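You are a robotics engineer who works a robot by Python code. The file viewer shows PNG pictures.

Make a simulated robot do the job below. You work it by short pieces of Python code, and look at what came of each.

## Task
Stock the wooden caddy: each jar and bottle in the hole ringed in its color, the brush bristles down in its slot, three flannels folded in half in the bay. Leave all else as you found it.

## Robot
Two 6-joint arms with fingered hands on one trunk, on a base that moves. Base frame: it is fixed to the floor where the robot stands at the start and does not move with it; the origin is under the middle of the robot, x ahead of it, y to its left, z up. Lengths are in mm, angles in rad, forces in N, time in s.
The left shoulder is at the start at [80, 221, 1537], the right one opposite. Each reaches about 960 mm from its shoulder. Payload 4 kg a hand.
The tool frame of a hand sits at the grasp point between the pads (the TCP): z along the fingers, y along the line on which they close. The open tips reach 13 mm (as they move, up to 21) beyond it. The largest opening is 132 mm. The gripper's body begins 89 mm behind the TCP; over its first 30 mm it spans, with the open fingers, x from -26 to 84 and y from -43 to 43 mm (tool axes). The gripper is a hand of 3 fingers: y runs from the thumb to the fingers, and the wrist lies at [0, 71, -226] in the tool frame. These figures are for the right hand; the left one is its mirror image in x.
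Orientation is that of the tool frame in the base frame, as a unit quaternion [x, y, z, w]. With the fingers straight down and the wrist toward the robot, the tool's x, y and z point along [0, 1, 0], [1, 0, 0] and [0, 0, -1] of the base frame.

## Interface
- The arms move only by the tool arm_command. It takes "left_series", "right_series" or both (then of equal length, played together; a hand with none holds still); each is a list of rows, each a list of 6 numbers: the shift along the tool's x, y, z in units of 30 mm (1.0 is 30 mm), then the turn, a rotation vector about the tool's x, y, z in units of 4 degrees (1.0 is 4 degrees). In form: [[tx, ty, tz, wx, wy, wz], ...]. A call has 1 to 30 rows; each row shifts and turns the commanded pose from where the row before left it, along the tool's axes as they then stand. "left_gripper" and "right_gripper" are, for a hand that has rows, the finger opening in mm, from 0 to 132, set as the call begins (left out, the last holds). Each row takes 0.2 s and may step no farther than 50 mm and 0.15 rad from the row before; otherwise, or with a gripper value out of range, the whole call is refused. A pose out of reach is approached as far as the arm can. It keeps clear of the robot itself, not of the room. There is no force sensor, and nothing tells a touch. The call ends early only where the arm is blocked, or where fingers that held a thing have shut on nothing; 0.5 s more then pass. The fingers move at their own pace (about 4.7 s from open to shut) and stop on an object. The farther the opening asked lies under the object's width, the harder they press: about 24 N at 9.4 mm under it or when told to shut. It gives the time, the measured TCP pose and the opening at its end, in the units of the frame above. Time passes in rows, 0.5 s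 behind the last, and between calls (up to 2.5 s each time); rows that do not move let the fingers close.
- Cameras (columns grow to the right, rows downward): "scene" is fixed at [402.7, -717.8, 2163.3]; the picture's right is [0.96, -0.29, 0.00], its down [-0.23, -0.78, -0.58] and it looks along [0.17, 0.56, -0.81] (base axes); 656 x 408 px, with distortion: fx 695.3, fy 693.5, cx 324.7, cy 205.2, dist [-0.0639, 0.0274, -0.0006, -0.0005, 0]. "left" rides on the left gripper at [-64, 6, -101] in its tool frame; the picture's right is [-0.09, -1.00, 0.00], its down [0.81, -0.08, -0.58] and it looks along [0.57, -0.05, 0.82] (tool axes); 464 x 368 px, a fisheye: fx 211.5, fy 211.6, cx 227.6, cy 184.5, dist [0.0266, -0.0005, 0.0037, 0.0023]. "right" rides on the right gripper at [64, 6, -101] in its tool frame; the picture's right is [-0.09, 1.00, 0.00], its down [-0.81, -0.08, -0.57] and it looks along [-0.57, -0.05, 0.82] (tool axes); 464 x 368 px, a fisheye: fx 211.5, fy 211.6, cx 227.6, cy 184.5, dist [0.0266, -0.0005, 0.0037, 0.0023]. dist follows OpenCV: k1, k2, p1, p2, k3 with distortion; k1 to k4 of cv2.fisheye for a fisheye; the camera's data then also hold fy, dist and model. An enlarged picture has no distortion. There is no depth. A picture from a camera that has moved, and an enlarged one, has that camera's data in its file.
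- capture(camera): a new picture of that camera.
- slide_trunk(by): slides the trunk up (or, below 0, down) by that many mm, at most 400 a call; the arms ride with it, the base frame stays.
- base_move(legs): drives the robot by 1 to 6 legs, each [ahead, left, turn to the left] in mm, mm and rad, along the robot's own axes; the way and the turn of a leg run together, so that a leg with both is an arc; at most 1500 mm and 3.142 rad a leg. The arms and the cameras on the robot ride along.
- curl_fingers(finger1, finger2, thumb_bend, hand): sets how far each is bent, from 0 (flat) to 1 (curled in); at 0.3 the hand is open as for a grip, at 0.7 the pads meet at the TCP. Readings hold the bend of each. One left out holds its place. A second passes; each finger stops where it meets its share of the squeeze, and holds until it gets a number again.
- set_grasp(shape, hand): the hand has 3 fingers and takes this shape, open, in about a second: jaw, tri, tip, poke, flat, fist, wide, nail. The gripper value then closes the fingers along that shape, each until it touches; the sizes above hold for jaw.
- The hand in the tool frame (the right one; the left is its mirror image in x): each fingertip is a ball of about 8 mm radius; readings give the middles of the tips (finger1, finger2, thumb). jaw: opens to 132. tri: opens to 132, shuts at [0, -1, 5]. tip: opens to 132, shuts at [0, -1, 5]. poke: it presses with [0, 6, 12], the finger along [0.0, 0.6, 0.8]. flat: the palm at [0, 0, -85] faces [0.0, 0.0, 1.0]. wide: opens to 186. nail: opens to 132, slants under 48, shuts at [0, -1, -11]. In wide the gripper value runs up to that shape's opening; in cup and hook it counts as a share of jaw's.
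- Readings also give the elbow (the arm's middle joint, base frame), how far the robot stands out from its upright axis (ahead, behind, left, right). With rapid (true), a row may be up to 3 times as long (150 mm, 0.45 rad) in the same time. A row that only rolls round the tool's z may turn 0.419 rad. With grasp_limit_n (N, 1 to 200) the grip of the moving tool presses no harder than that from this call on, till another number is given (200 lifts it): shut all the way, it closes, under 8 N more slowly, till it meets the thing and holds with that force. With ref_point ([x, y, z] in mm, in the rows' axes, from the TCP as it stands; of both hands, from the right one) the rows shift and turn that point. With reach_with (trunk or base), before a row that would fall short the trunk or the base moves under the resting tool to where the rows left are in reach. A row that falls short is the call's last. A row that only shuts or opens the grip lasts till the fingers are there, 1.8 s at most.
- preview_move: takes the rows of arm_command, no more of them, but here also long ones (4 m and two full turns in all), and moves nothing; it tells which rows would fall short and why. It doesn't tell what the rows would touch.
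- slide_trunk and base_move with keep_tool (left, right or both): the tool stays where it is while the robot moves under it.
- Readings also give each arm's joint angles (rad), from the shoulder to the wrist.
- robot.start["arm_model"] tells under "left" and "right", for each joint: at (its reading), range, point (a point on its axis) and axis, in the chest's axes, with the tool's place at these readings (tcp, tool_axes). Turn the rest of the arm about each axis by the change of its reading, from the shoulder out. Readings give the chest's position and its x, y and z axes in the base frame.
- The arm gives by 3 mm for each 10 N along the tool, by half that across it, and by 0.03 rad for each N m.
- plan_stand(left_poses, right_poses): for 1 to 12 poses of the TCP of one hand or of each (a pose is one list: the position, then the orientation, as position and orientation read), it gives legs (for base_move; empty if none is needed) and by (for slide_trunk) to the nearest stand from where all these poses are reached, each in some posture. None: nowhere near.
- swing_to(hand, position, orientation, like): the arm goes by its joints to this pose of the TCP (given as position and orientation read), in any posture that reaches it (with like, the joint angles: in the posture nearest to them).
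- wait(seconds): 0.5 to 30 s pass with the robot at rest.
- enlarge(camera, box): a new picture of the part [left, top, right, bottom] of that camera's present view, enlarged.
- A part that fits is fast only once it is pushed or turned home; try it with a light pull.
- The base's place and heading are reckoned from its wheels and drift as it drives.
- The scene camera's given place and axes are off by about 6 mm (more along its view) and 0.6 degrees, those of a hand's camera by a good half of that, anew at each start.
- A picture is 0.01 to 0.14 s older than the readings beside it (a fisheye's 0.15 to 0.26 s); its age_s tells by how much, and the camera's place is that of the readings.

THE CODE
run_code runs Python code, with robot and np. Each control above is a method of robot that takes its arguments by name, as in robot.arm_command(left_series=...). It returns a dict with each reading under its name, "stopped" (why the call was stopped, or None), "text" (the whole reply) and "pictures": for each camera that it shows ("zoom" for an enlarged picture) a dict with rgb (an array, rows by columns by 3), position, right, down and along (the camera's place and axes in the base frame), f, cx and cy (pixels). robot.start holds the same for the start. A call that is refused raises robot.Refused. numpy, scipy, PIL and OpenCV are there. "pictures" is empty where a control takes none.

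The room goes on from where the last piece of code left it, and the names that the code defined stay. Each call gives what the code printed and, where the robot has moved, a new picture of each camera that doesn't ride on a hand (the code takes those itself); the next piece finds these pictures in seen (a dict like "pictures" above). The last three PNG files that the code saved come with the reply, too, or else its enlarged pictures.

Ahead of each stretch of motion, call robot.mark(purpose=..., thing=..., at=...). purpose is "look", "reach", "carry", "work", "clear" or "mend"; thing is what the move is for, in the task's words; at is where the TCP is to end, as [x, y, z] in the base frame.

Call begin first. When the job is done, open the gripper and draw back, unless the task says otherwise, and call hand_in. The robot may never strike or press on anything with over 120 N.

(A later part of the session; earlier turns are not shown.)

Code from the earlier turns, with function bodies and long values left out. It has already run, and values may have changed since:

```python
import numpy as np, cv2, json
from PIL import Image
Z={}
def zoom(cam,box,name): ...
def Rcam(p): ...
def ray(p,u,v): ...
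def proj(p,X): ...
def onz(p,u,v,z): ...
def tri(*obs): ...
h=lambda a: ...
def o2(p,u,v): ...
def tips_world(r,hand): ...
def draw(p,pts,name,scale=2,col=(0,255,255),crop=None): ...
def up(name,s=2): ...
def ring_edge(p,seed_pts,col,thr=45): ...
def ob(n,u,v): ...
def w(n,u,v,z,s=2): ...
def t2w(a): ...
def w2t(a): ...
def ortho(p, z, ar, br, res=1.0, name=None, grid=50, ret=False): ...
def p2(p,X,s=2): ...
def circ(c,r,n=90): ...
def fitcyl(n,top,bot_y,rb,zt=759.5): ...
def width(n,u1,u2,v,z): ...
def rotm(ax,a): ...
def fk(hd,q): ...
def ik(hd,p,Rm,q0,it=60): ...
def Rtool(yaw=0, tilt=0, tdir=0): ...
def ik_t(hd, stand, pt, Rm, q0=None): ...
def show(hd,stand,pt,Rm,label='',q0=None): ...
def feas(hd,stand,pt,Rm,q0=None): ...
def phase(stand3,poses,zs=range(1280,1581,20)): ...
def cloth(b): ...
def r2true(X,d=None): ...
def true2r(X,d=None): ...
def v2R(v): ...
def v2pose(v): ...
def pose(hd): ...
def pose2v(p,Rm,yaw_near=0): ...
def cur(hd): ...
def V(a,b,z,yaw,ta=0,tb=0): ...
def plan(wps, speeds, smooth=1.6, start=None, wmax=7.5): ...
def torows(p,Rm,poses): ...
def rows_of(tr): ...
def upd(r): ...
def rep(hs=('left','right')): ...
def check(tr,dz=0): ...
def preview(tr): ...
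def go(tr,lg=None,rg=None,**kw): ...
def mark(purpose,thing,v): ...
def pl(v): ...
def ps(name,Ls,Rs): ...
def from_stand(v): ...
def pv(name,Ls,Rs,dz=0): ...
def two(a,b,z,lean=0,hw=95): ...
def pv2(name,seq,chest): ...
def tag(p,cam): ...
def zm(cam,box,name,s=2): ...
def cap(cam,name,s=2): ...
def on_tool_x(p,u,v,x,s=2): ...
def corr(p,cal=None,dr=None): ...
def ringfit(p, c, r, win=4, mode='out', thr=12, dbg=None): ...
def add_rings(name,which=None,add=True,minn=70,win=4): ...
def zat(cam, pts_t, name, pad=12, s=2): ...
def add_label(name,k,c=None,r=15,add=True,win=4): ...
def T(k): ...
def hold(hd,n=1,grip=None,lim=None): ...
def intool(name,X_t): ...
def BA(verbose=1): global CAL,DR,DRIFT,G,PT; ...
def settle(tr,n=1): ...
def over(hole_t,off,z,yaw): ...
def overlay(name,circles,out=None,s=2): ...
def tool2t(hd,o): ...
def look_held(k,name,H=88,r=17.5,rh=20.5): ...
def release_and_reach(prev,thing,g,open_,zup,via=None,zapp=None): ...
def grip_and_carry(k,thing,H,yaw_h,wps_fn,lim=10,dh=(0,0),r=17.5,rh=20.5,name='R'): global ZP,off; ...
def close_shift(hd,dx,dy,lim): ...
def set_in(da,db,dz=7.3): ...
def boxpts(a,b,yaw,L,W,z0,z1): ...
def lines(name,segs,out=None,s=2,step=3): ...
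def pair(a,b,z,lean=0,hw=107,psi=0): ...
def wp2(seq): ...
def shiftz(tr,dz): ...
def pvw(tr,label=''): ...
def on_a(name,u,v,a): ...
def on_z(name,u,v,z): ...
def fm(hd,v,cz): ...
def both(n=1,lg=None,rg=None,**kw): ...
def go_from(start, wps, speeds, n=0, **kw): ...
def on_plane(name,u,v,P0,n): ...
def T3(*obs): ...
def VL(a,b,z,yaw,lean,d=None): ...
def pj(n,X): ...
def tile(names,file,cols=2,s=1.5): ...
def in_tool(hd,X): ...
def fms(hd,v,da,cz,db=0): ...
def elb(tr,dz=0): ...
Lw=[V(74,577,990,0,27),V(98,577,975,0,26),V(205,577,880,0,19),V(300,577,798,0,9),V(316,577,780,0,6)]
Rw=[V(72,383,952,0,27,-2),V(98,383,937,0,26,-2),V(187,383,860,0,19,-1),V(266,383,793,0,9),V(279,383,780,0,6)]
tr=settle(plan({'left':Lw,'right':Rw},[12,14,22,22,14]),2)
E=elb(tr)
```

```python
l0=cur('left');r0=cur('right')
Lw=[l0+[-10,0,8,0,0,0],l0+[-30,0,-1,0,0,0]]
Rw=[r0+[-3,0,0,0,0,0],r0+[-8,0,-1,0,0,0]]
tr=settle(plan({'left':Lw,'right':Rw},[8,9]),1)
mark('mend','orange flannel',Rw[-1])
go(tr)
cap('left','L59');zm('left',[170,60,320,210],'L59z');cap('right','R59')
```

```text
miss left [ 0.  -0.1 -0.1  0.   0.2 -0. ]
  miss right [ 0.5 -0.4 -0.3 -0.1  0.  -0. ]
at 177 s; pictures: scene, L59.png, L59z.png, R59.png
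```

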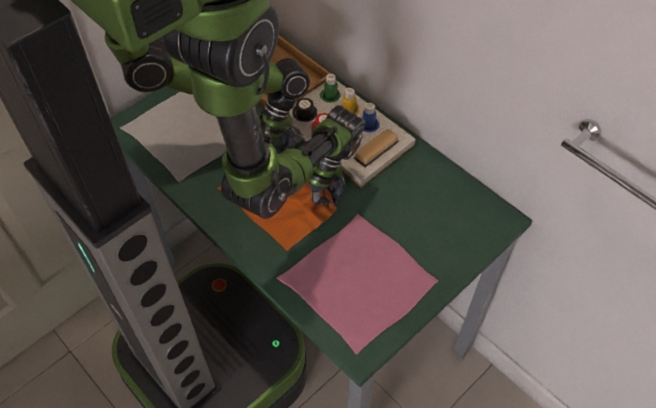

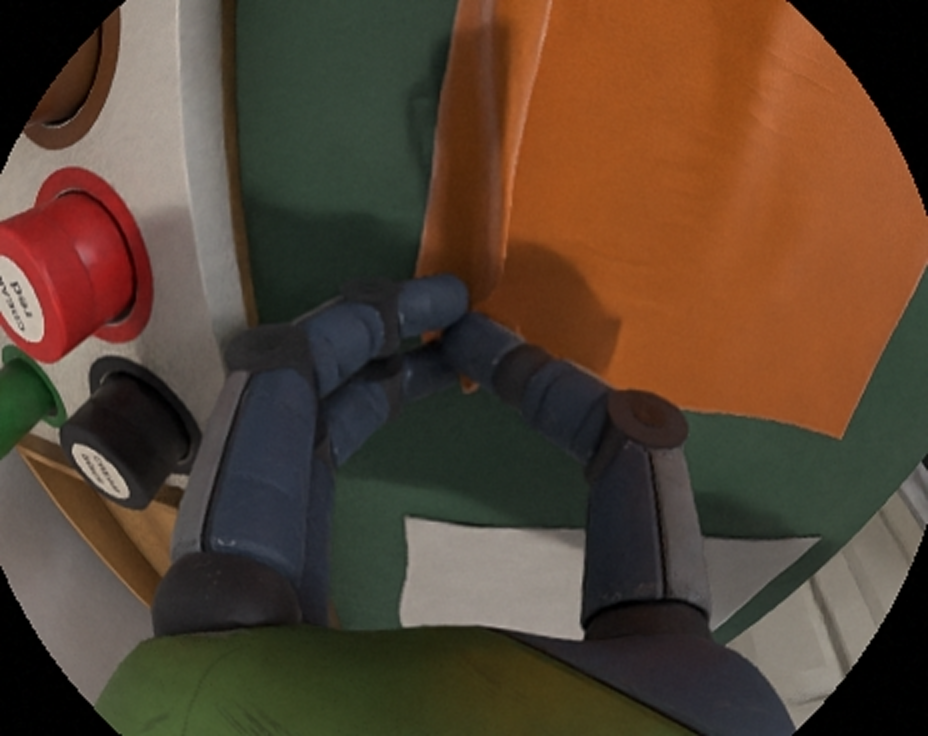

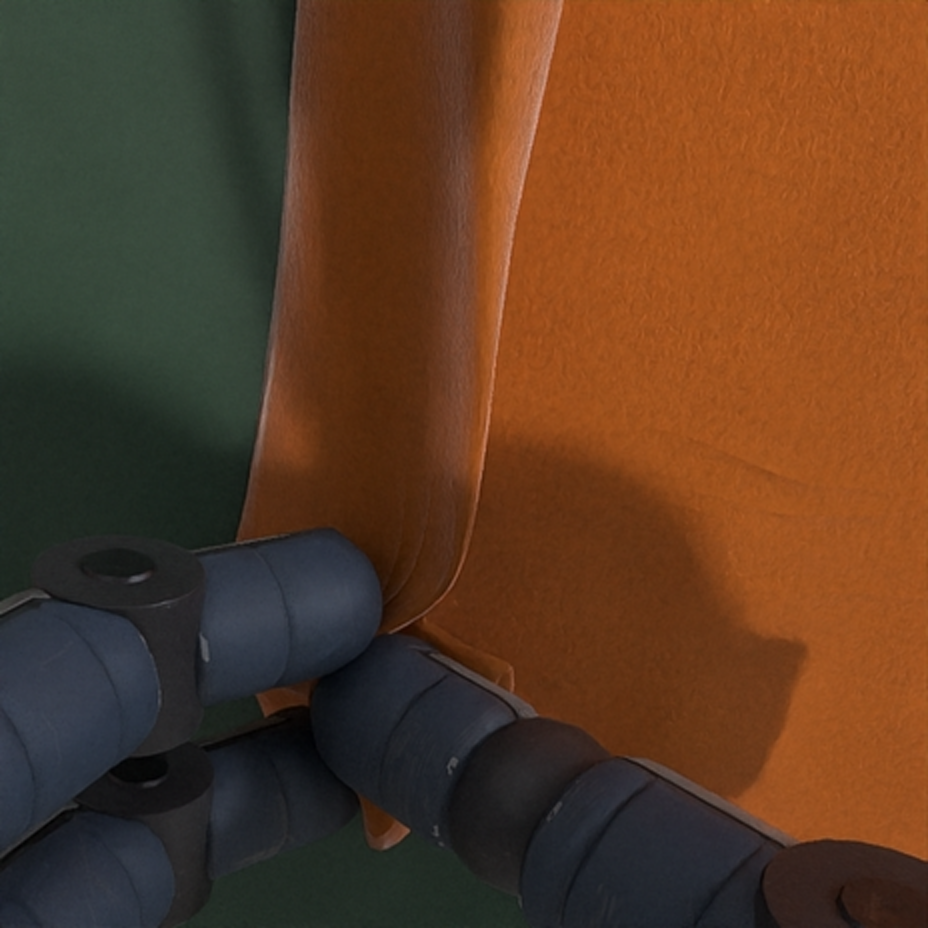

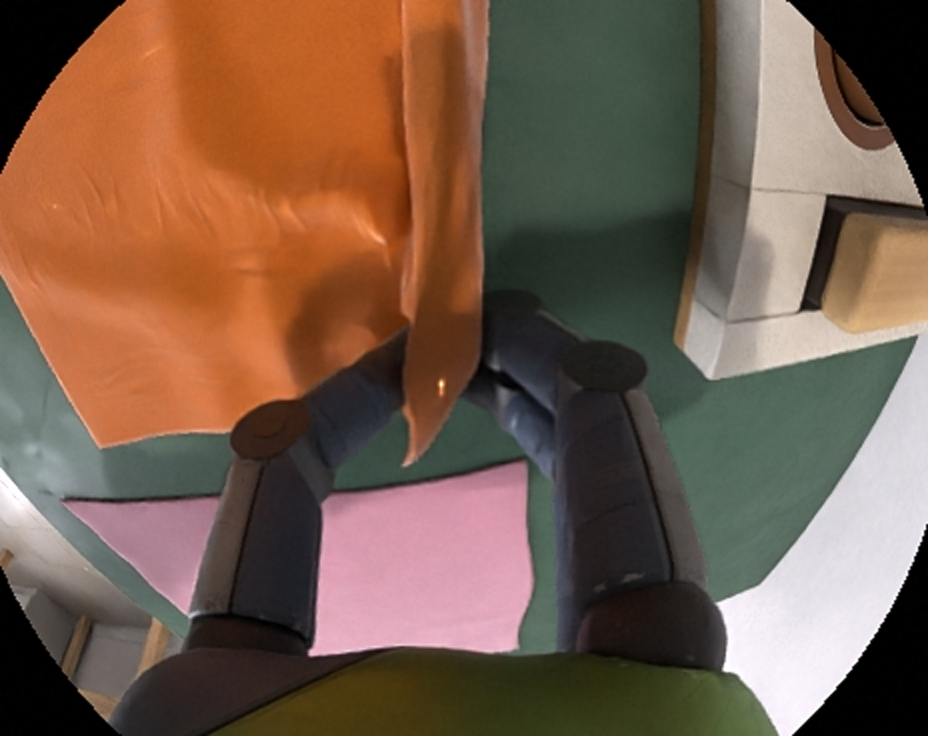

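```python
l0=cur('left');r0=cur('right')
Lw=[l0+[0,0,3,0,0,0],l0+[0,4,45,0,3,0]]
Rw=[r0+[0,0,3,0,0,0],r0+[0,-4,45,0,3,0]]
tr=settle(plan({'left':Lw,'right':Rw},[0.6,14]),2)
mark('clear','orange flannel',Rw[-1])
go(tr,lg=40,rg=40);rep()
cap('left','L60');cap('right','R60');zat('scene',[[80,330,762],[380,330,762],[200,520,800],[380,520,800]],'z60')
```

```text
miss left [-0.1 -0.3 -0.1  0.  -0.4  0.2]
  miss right [-0.2  0.2  0.3  0.  -0.4  0.1]
left [287.3 579.8 824.   -0.3   8.7   0.1] grip 40.6 q [-0.43  0.01  1.38  0.23 -1.89  0.44] tips [[-12.0, 27.9, 5.3], [12.3, 27.7, 5.0], [0.0, -28.7, 3.9]]
right [272.9 379.4 824.8  -0.2   9.    0.2] grip 41.4 q [-0.26 -0.1   1.5   0.15 -1.92  0.28] tips [[11.3, 27.6, 4.9], [-12.3, 27.9, 5.0], [0.1, -29.0, 4.3]]
chest z 1532.3 t 180.4
at 180 s; pictures: scene, L60.png, R60.png, z60.png
```

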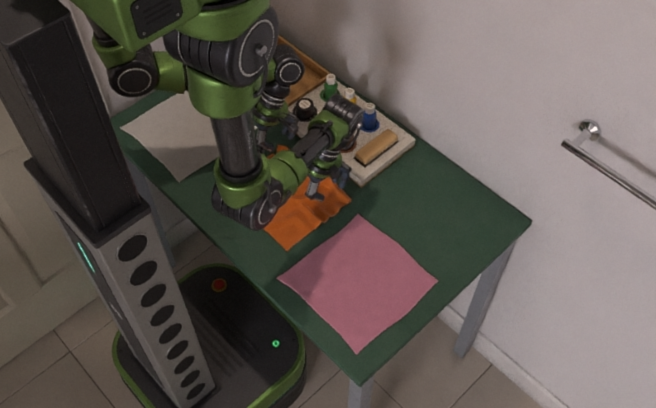

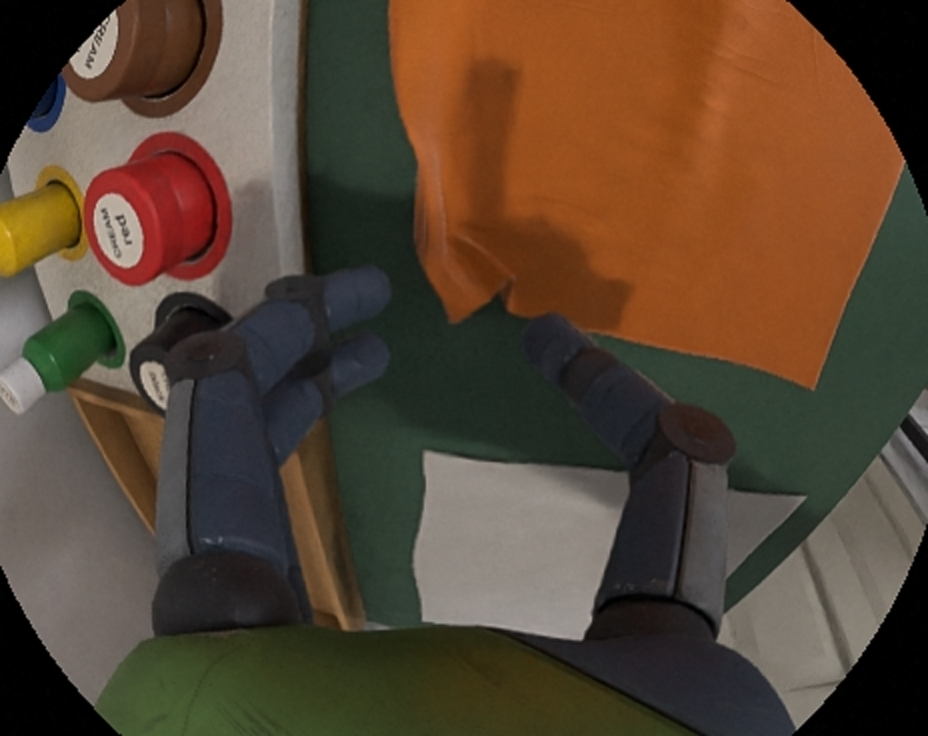

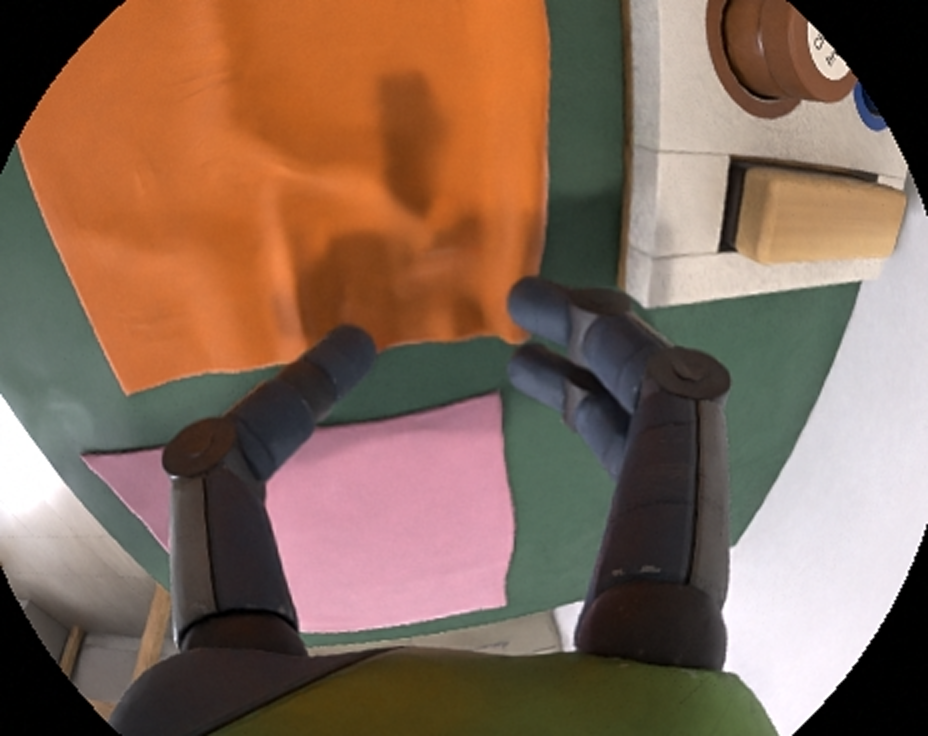

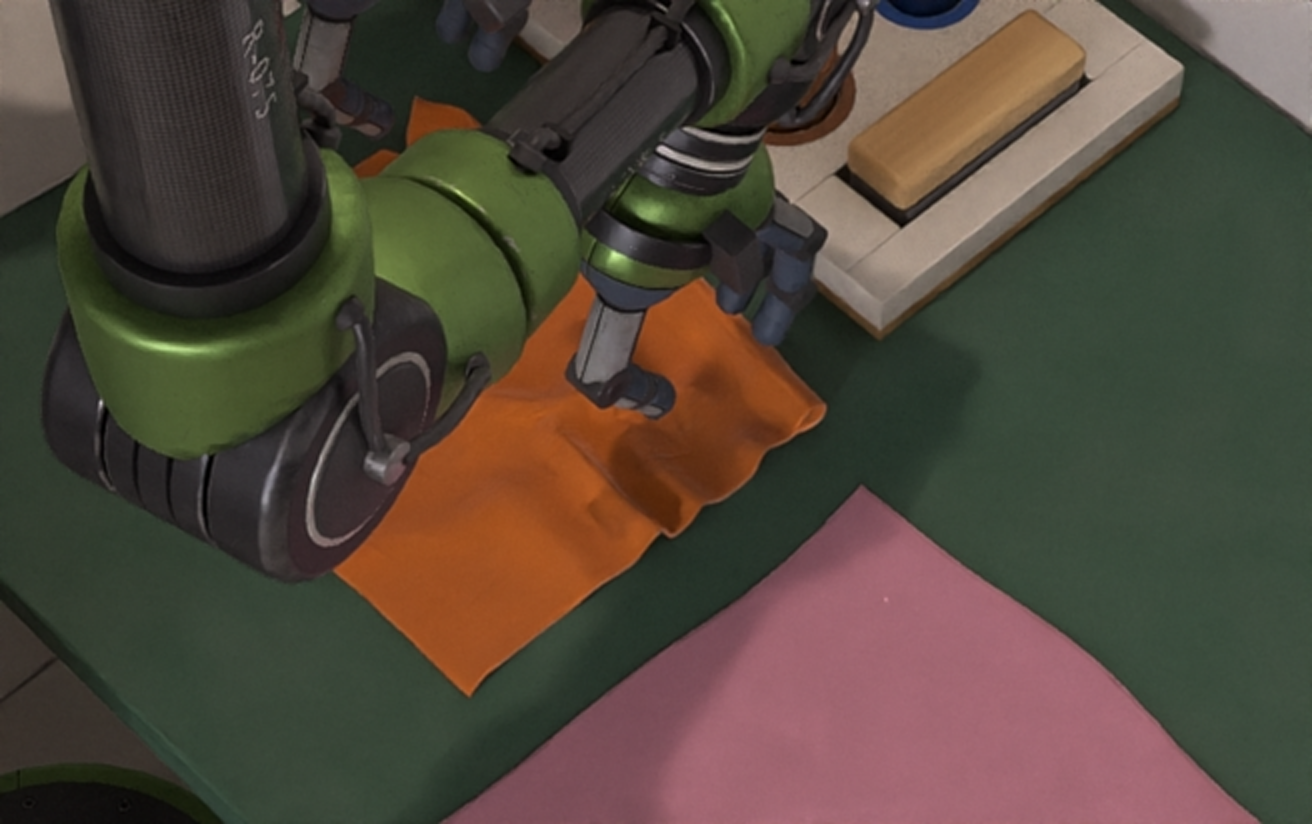

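```python
ortho(Z['R60'],762,(80,370),(320,540),0.35,'oR.png',20)
ortho(Z['L60'],762,(80,370),(420,640),0.35,'oL.png',20)
im=Image.new('RGB',(1280,830));im.paste(Image.open('oL.png'),(0,0));im.paste(Image.open('oR.png'),(640,0));im.save('o2.png')
zm('left',[180,40,320,190],'L60z');zm('right',[110,70,290,200],'R60z')
Image.open('o2.png').save('o2.png')
```

```text
at 180 s; pictures: L60z.png, R60z.png, o2.png
```

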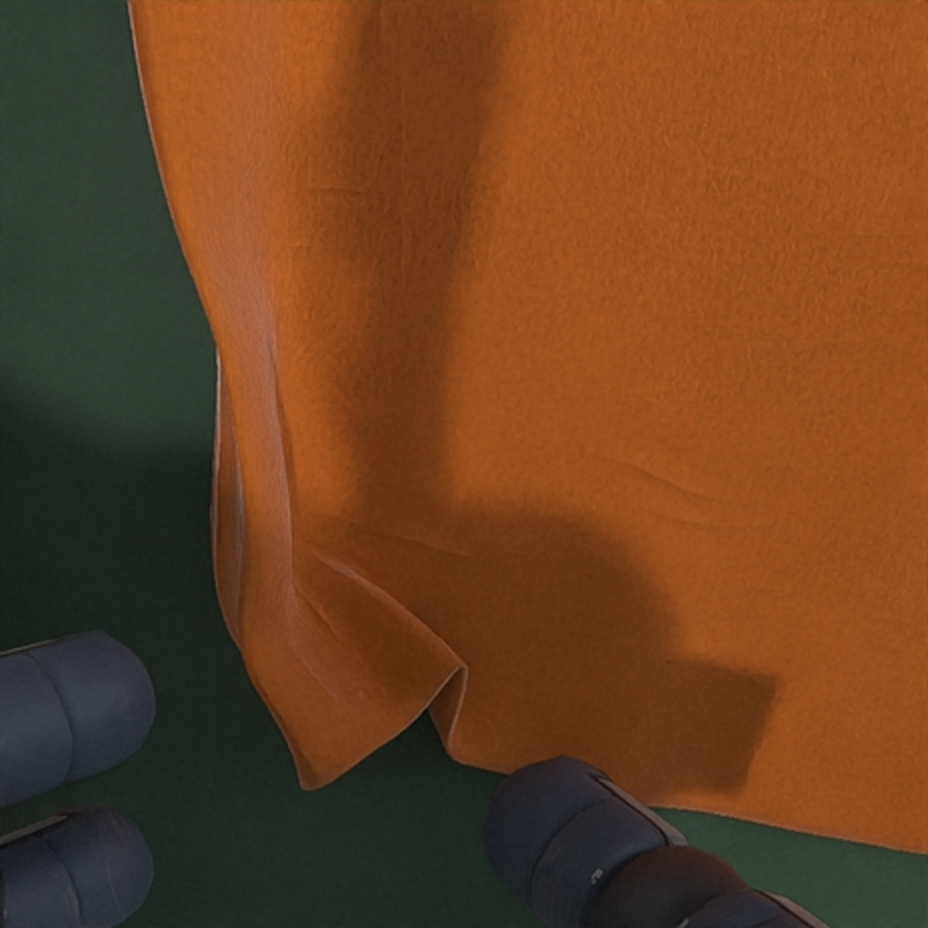

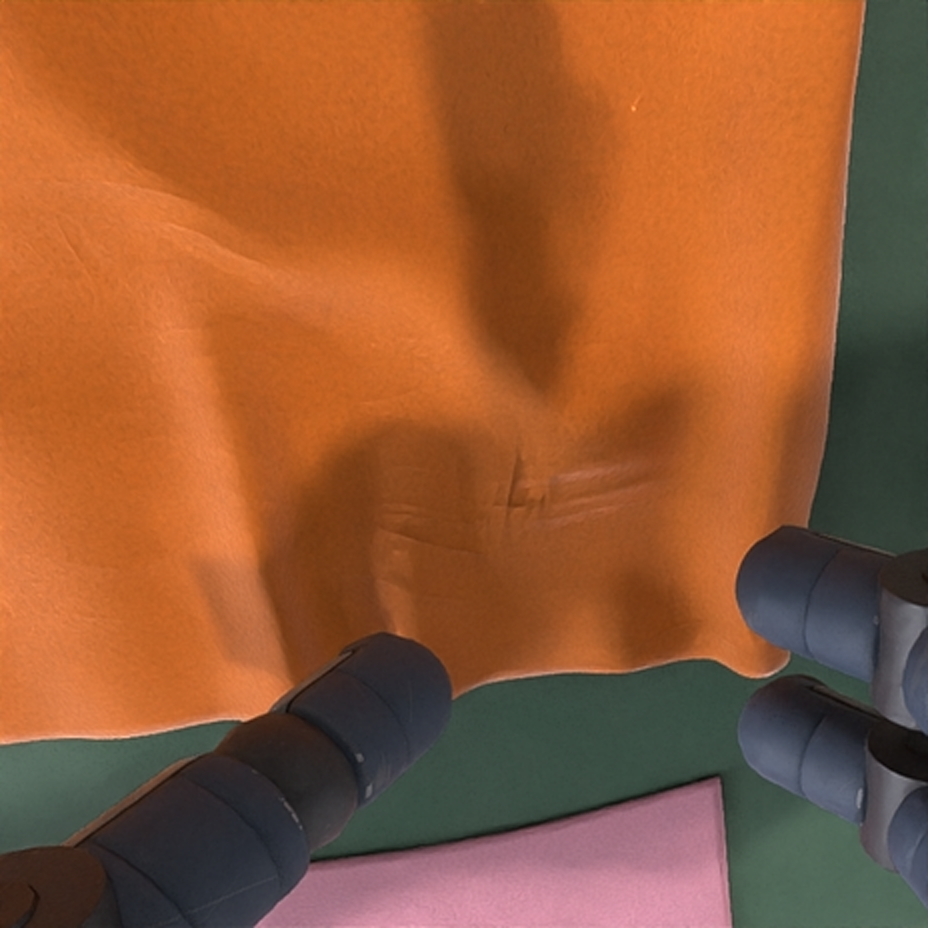

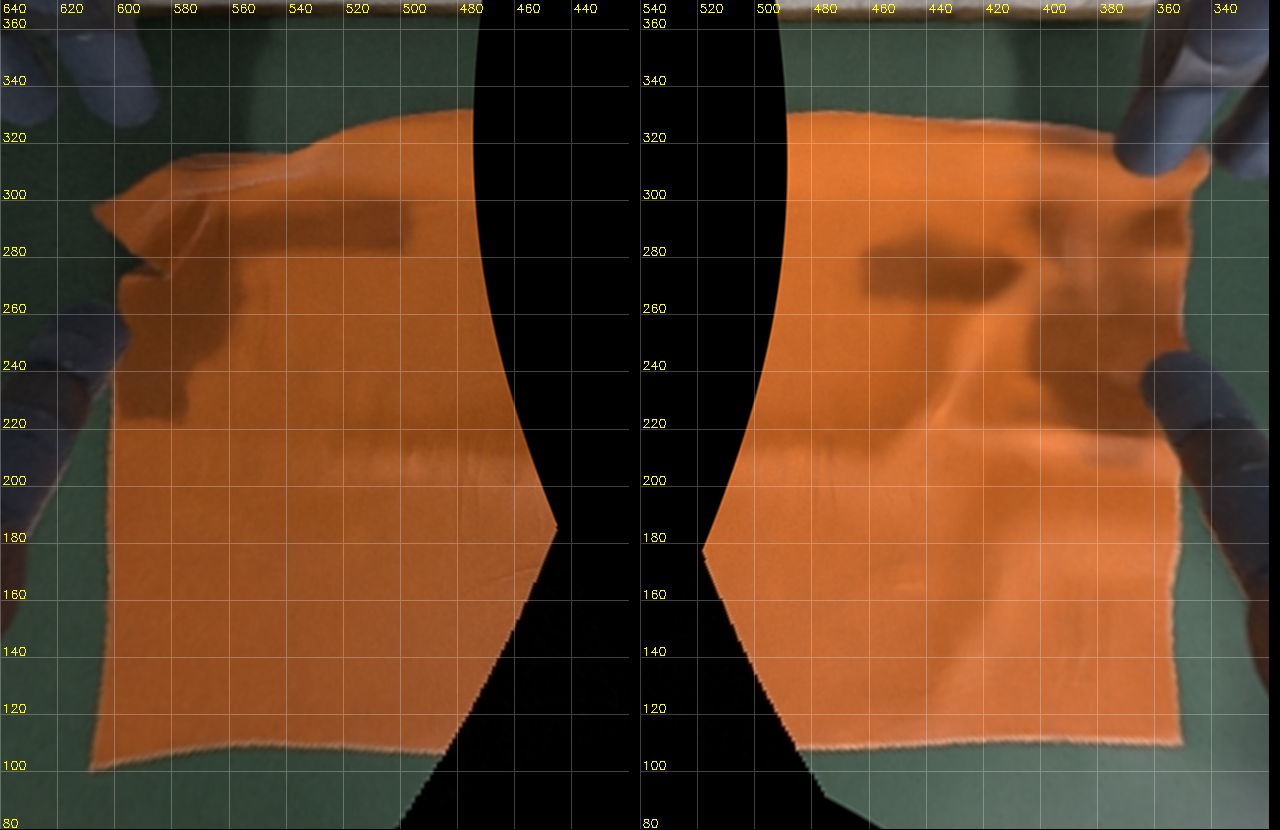

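```python
Lw=[V(200,578,812,0,4),V(150,577,790,0,0),V(148,577,772.5,0,0)]
Rw=[V(196,380,812,0,4),V(154,381,790,0,0),V(152,381,772.5,0,0)]
tr1=settle(plan({'left':Lw,'right':Rw},[28,22,9]),1)
Ls=[V(84,577,772.5,0,0)];Rs=[V(88,381,772.5,0,0)]
tr2=plan({'left':Ls,'right':Rs},[12],start={'left':Lw[-1],'right':Rw[-1]})
trA={hd:np.vstack([tr1[hd],tr2[hd]]) for hd in tr1}
E=elb(trA);print([(hd,E[hd][:,12].min().round(2),E[hd][:,1].max().round()) for hd in E]);pvw(trA)
```

```text
[('left', np.float64(0.11), np.float64(781.0)), ('right', np.float64(0.07), np.float64(292.0))]
 every row is in reach
at 180 s; pictures: scene
```

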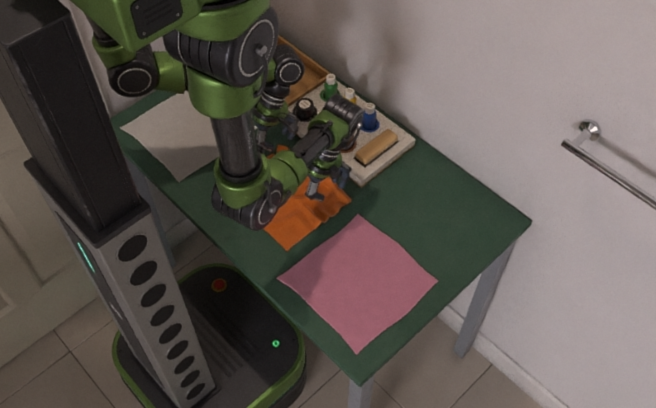

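```python
Lw=[V(200,578,812,0,4),V(150,577,790,0,0),V(148,577,773,0,0)]
Rw=[V(196,380,812,0,4),V(154,381,790,0,0),V(152,381,773,0,0)]
tr1=settle(plan({'left':Lw,'right':Rw},[28,22,9]),1)
Ls=[V(84,580,773,0,0)];Rs=[V(88,378,773,0,0)]
tr2=settle(plan({'left':Ls,'right':Rs},[12],start={'left':Lw[-1],'right':Rw[-1]}),1)
tr3=settle(plan({'left':[Ls[0]+[0,0,14,0,0,0],Ls[0]+[50,0,26,0,0,0]],'right':[Rs[0]+[0,0,14,0,0,0],Rs[0]+[50,0,26,0,0,0]]},[10,20],start={'left':Ls[0],'right':Rs[0]}),1)
trA={hd:np.vstack([tr1[hd],tr2[hd],tr3[hd]]) for hd in tr1};print(len(trA['left']))
if pvw(trA):
    mark('mend','orange flannel',Rs[0])
    go(trA,lg=34,rg=34);rep()
    cap('left','L61');cap('right','R61');zat('scene',[[20,330,762],[340,330,762],[100,600,800],[340,600,800]],'z61')
```

```text
26
 every row is in reach
  miss left [-0.5  0.5 -0.8  0.   0.4 -0.3]
  miss right [ 0.  -0.4  0.   0.1  0.4  0.1]
left [133.5 580.5 798.2   0.    0.4  -0.3] grip 35.3 q [-0.62 -0.24  1.52  0.4  -1.85  0.61] tips [[-11.6, 24.4, 5.1], [13.1, 24.6, 4.5], [0.9, -26.5, 4.4]]
right [138.  377.6 799.    0.1   0.4   0.1] grip 33.6 q [-0.36 -0.31  1.58  0.24 -1.92  0.37] tips [[12.6, 24.5, 4.5], [-12.2, 25.2, 4.8], [0.3, -27.3, 4.6]]
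chest z 1532.3 t 185.9
at 186 s; pictures: scene, L61.png, R61.png, z61.png
```

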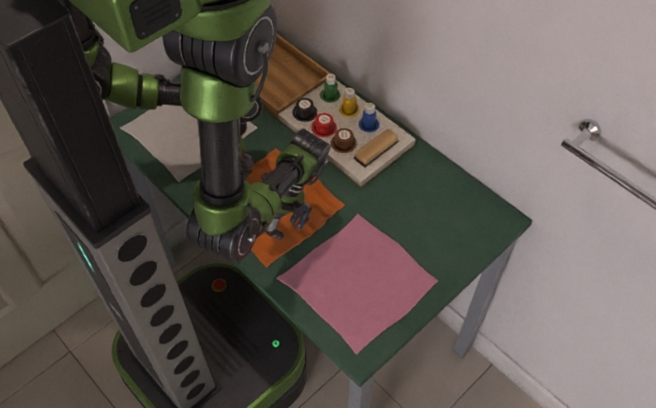

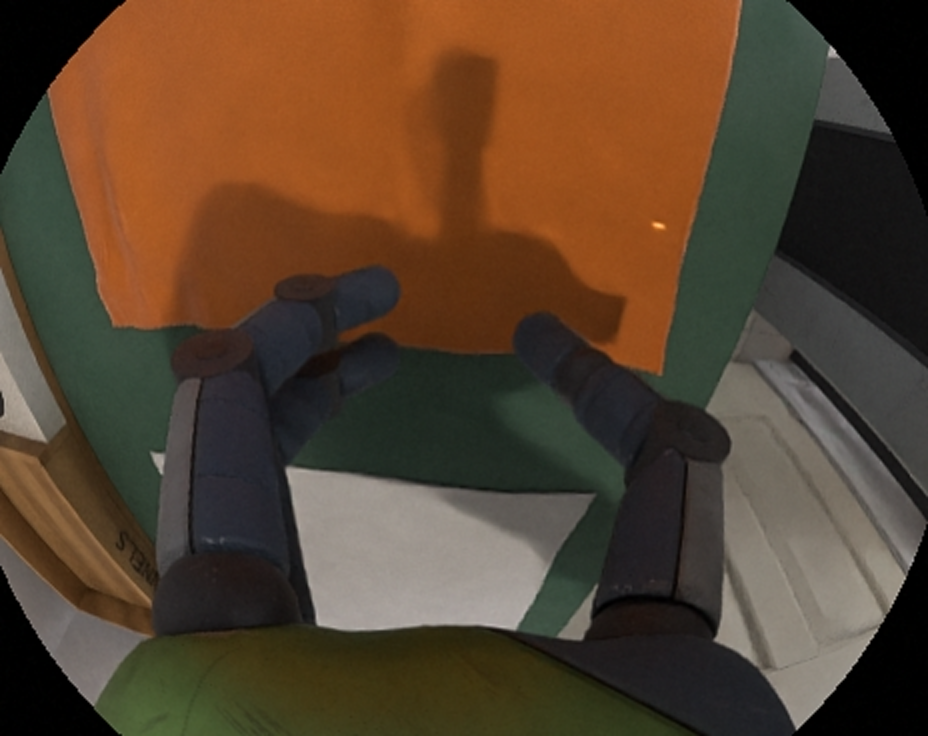

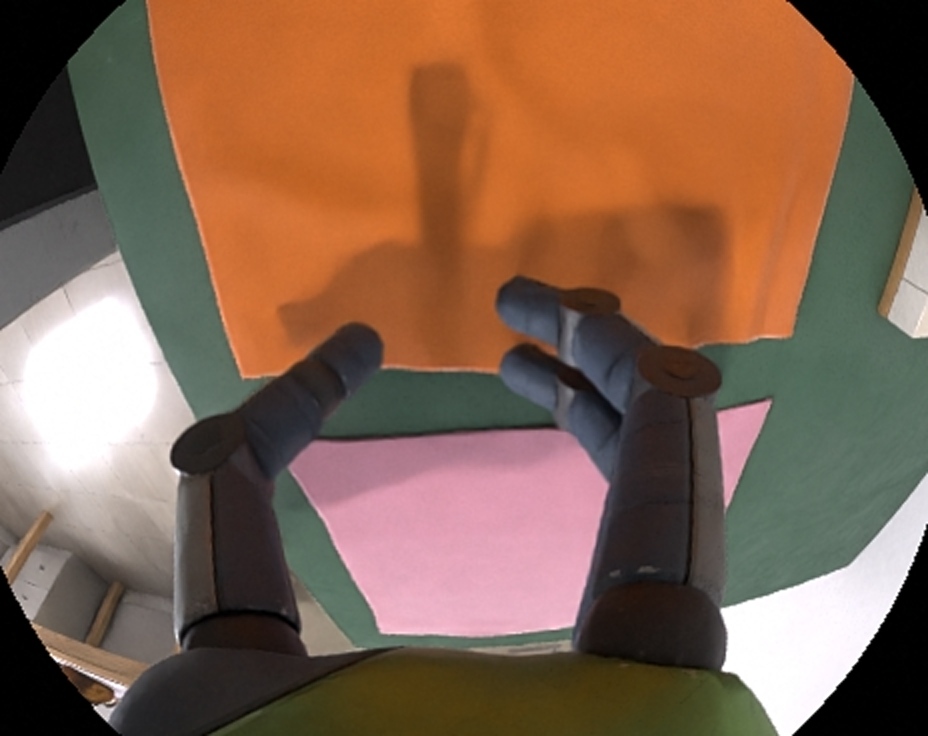

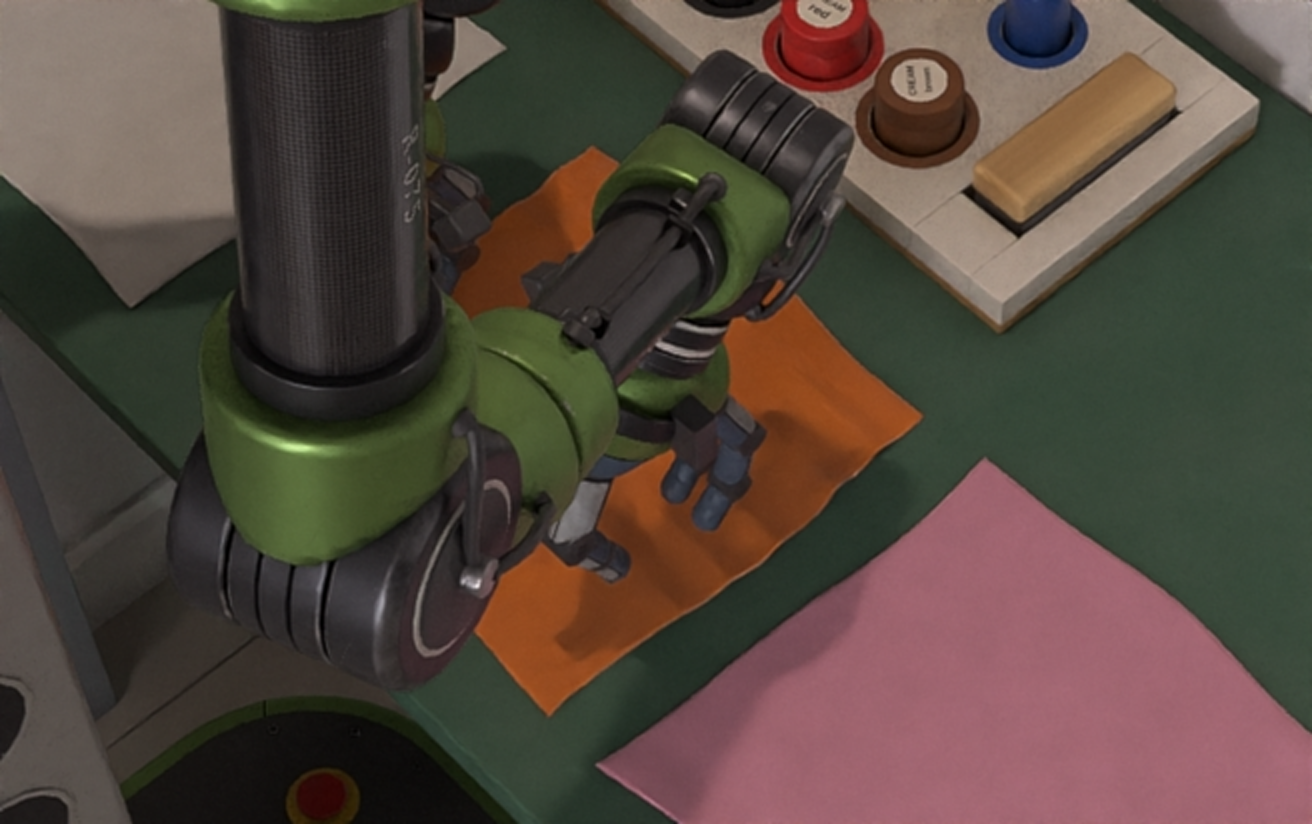

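```python
print('L',[on_z('L61',u,v,762).round(0)[:2] for u,v in [(113,326),(97,280),(50,95),(662,374),(680,270),(740,5),(450,350),(160,327)]])
print('R',[on_z('R61',u,v,762).round(0)[:2] for u,v in [(793,335),(815,250),(853,80),(242,378),(215,285),(148,5),(440,369),(730,343)]])
print('S',[on_z('z61',u,v,762).round(0)[:2] for u,v in [(594,147),(922,415),(549,715)]])
ortho(Z['R61'],762,(20,330),(320,540),0.38,'oR.png',20)
ortho(Z['L61'],762,(20,330),(420,640),0.38,'oL.png',20)
im=Image.new('RGB',(1170,816));im.paste(Image.open('oL.png'),(0,0));im.paste(Image.open('oR.png'),(590,0));im.save('o2.png')
```

```text
L [array([296., 606.]), array([297., 582.]), array([305., 498.]), array([ 41., 608.]), array([ 50., 561.]), array([ 51., 459.]), array([134., 606.]), array([265., 605.])]
R [array([300., 353.]), array([298., 396.]), array([304., 469.]), array([ 45., 352.]), array([ 50., 396.]), array([ 50., 505.]), array([133., 349.]), array([262., 351.])]
S [array([293., 604.]), array([298., 351.]), array([ 42., 349.])]
at 186 s; pictures: oR.png, oL.png, o2.png
```

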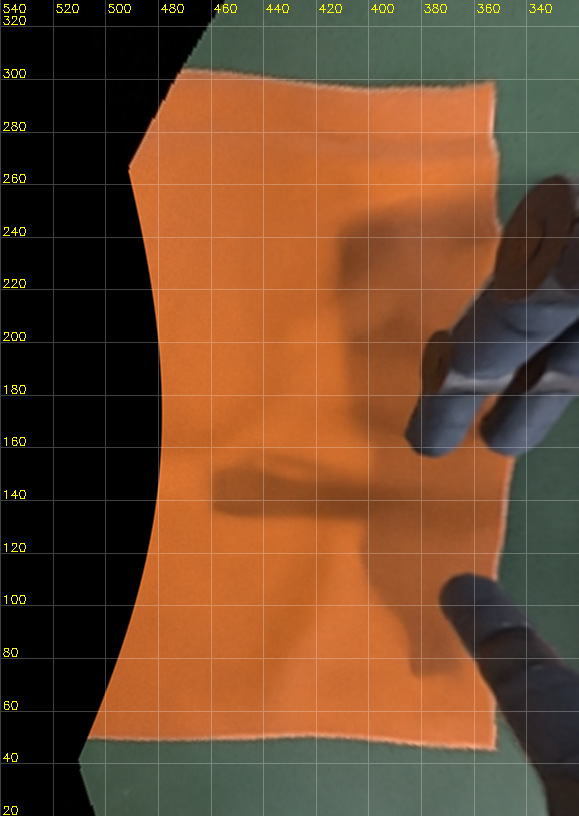

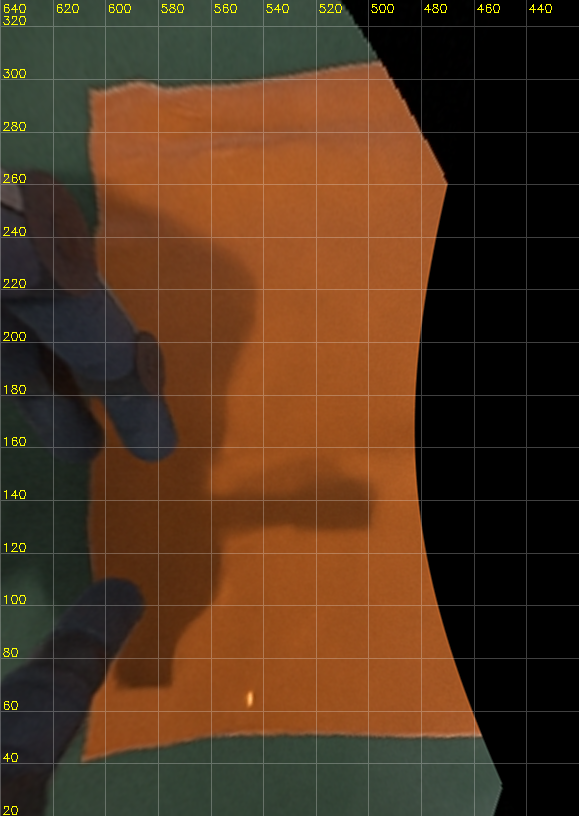

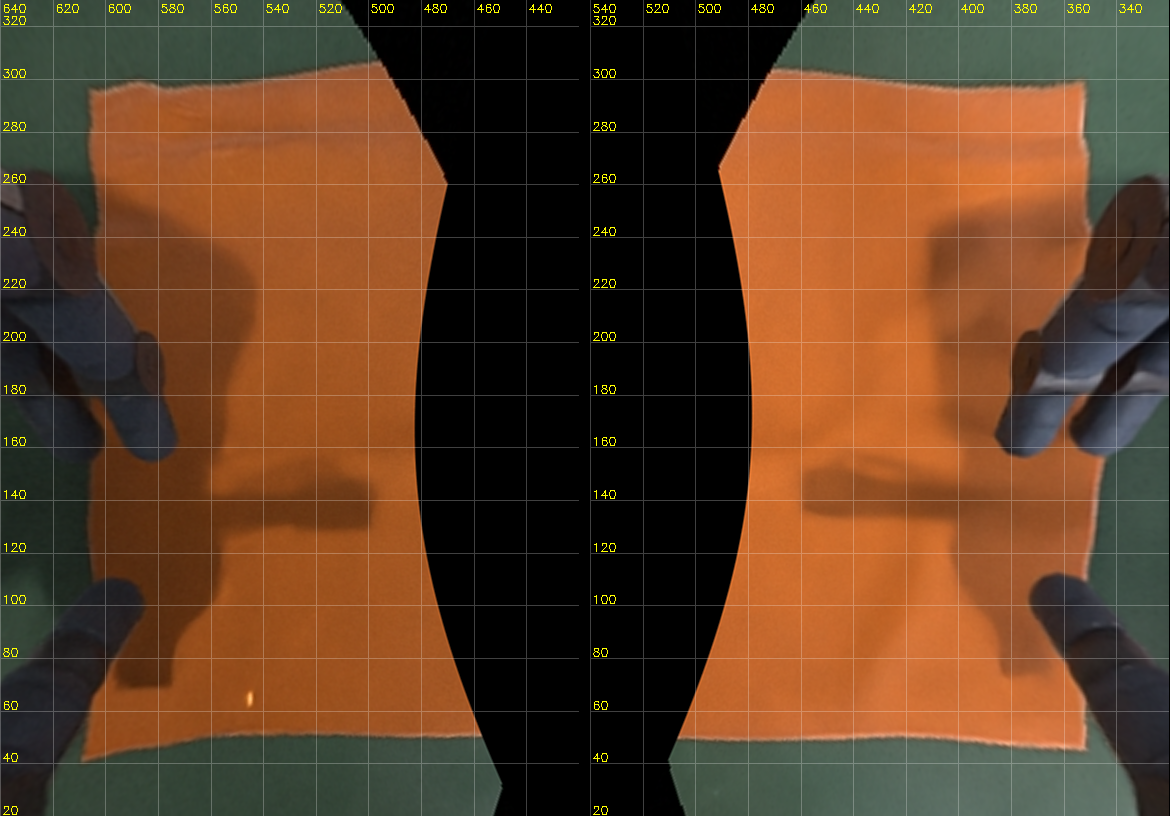

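```python
gl=V(171.5,579,772,0);gr=V(173.5,377,772,0)
tr=settle(plan({'left':[gl+[-2,0,14,0,0,0],gl],'right':[gr+[-2,0,14,0,0,0],gr]},[18,8]),1)
if pvw(tr):
    mark('reach','orange flannel',gr)
    go(tr,lg=38,rg=38);rep()
    cap('left','L62',0);cap('right','R62',0)
    both(1,16,16);rep()
    cap('left','L63',0);cap('right','R63',0)
    zm('left',[160,90,300,200],'L63z');zm('right',[160,90,300,200],'R63z')
    tile(['L62','R62','L63','R63'],'t1.png')
```

```text
every row is in reach
  miss left [ 0.7 -0.4  2.9 -0.1  0.2  0.1]
  miss right [ 0.1 -0.3  2.6  0.  -0.1 -0.5]
left [172.2 578.6 774.9  -0.1   0.2   0.1] grip 38.9 q [-0.55 -0.12  1.33  0.35 -1.82  0.53] tips [[-11.5, 27.1, 5.6], [12.7, 25.3, 4.8], [-0.1, -28.5, 4.0]]
right [173.6 376.7 774.6   0.   -0.1  -0.5] grip 39.5 q [-0.32 -0.19  1.4   0.21 -1.88  0.31] tips [[12.3, 25.6, 5.4], [-12.6, 27.1, 6.3], [0.4, -29.0, 3.6]]
chest z 1532.4 t 187.8
left [171.6 579.1 772.5  -0.1   0.1   0.1] grip 13.4 q [-0.55 -0.12  1.32  0.35 -1.81  0.52] tips [[-12.7, 4.6, 1.1], [12.0, 4.3, -0.3], [0.4, -2.6, -2.9]]
right [173.8 377.2 772.4   0.1   0.   -0.3] grip 13.7 q [-0.32 -0.19  1.39  0.21 -1.87  0.31] tips [[11.3, 5.7, 1.0], [-12.7, 5.6, 0.8], [-0.7, -2.1, -2.9]]
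chest z 1532.3 t 188.9
at 190 s; pictures: scene, L63z.png, R63z.png, t1.png
```

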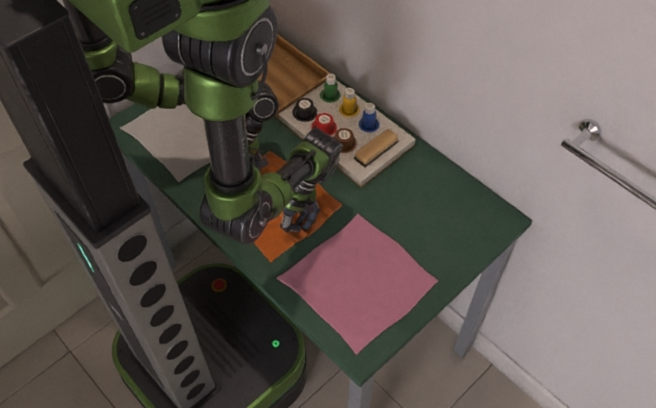

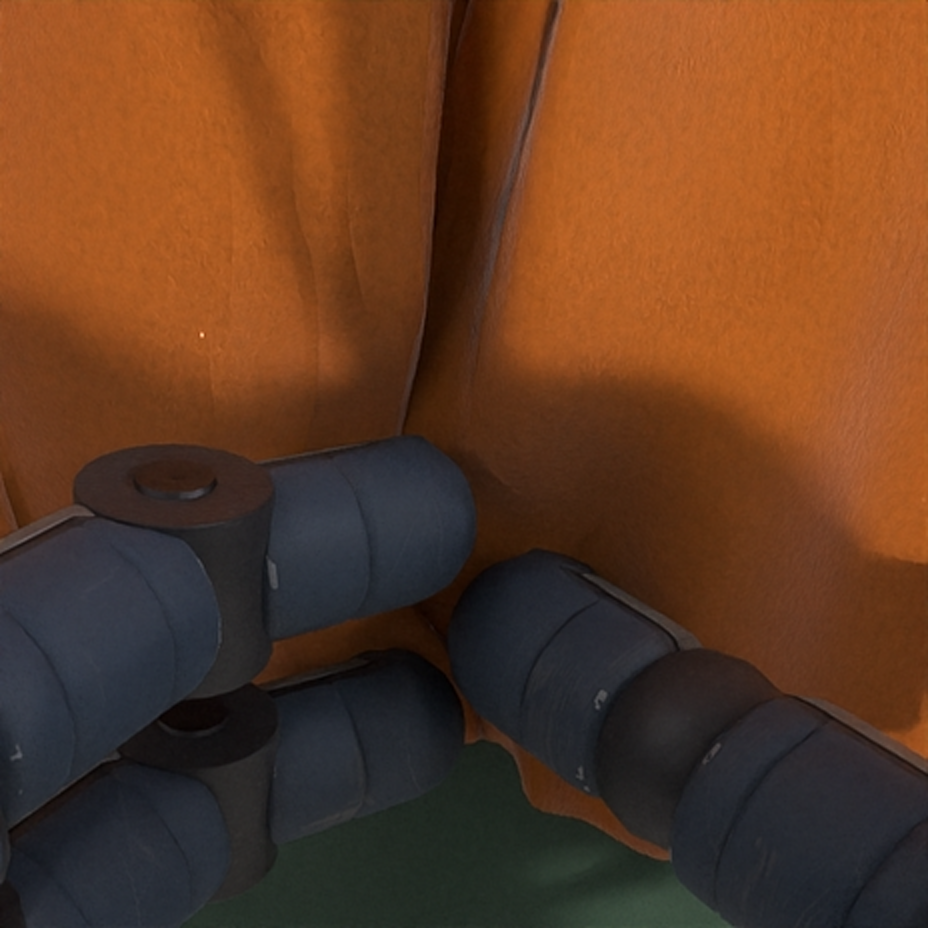

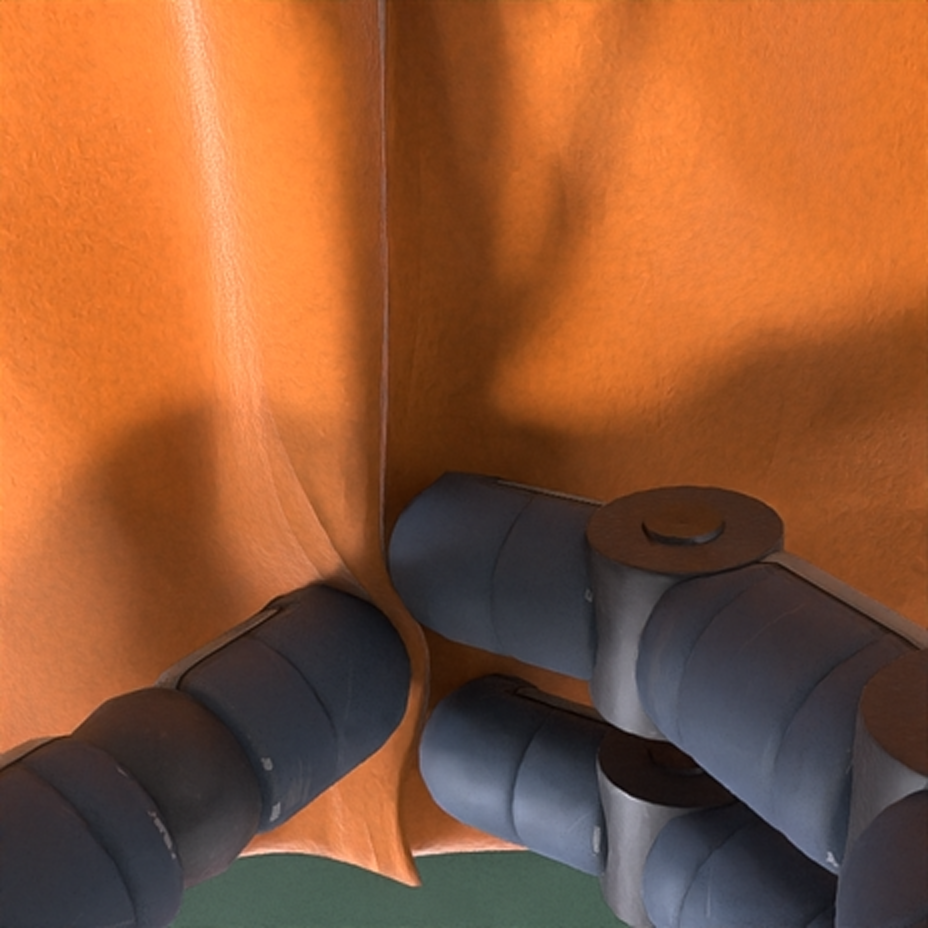

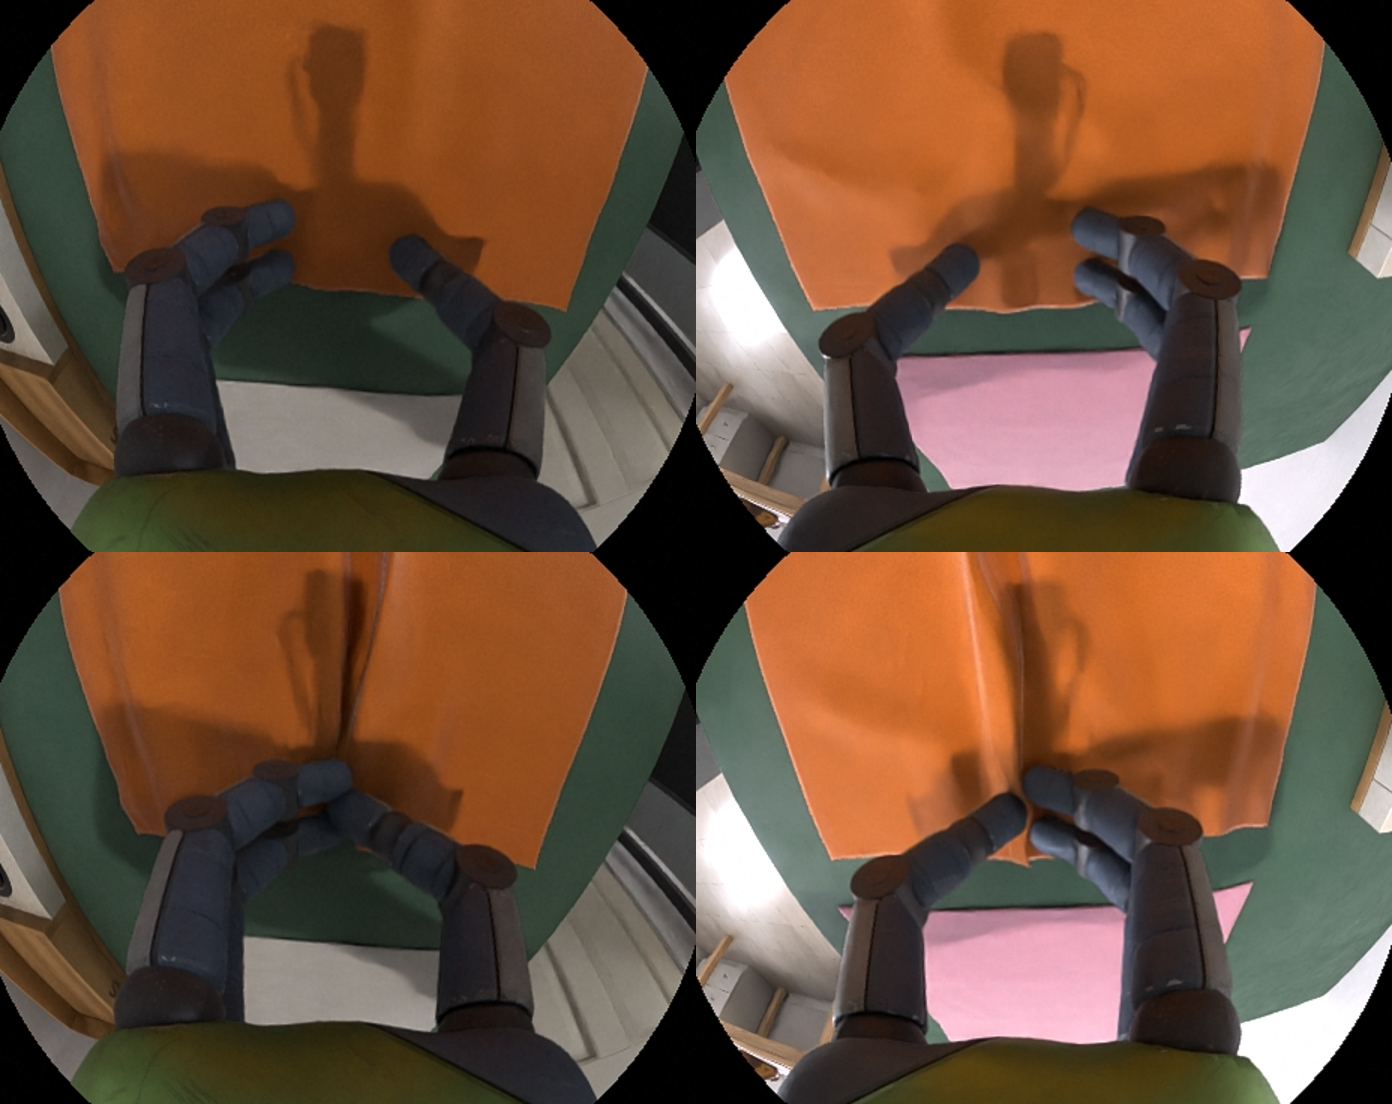

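```python
cap('left','L64');cap('right','R64');rep()
k=2/1.5
print('L62',[on_z('L62',u*k,v*k,762).round(0)[:2] for u,v in [(113,272),(566,311),(100,238)]])
print('R62',[on_z('R62',(u-696)*k,v*k,762).round(0)[:2] for u,v in [(1267,277),(814,309)]])
print('L63',[on_z('L63',u*k,(v-552)*k,762).round(0)[:2] for u,v in [(137,833),(535,867),(120,800),(558,780)]])
print('R63',[on_z('R63',(u-696)*k,(v-552)*k,762).round(0)[:2] for u,v in [(1268,824),(833,859),(1275,770),(806,780)]])
zat('scene',[[40,345,762],[300,345,762],[100,420,800],[280,420,800]],'z64',pad=4)
```

```text
left [171.6 579.1 772.5  -0.1   0.1   0.1] grip 13.4 q [-0.55 -0.12  1.32  0.35 -1.81  0.52] tips [[-12.7, 4.6, 1.1], [12.0, 4.3, -0.3], [0.4, -2.6, -2.9]]
right [173.8 377.2 772.4   0.1   0.   -0.3] grip 13.7 q [-0.32 -0.19  1.39  0.21 -1.87  0.31] tips [[11.3, 5.7, 1.0], [-12.7, 5.6, 0.8], [-0.7, -2.1, -2.9]]
chest z 1532.3 t 188.9
L62 [array([294., 606.]), array([ 38., 609.]), array([295., 585.])]
R62 [array([297., 353.]), array([ 47., 353.])]
L63 [array([276., 608.]), array([ 62., 611.]), array([281., 589.]), array([ 74., 559.])]
R63 [array([294., 358.]), array([ 63., 355.]), array([288., 389.]), array([ 71., 403.])]
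at 190 s; pictures: L64.png, R64.png, z64.png
```

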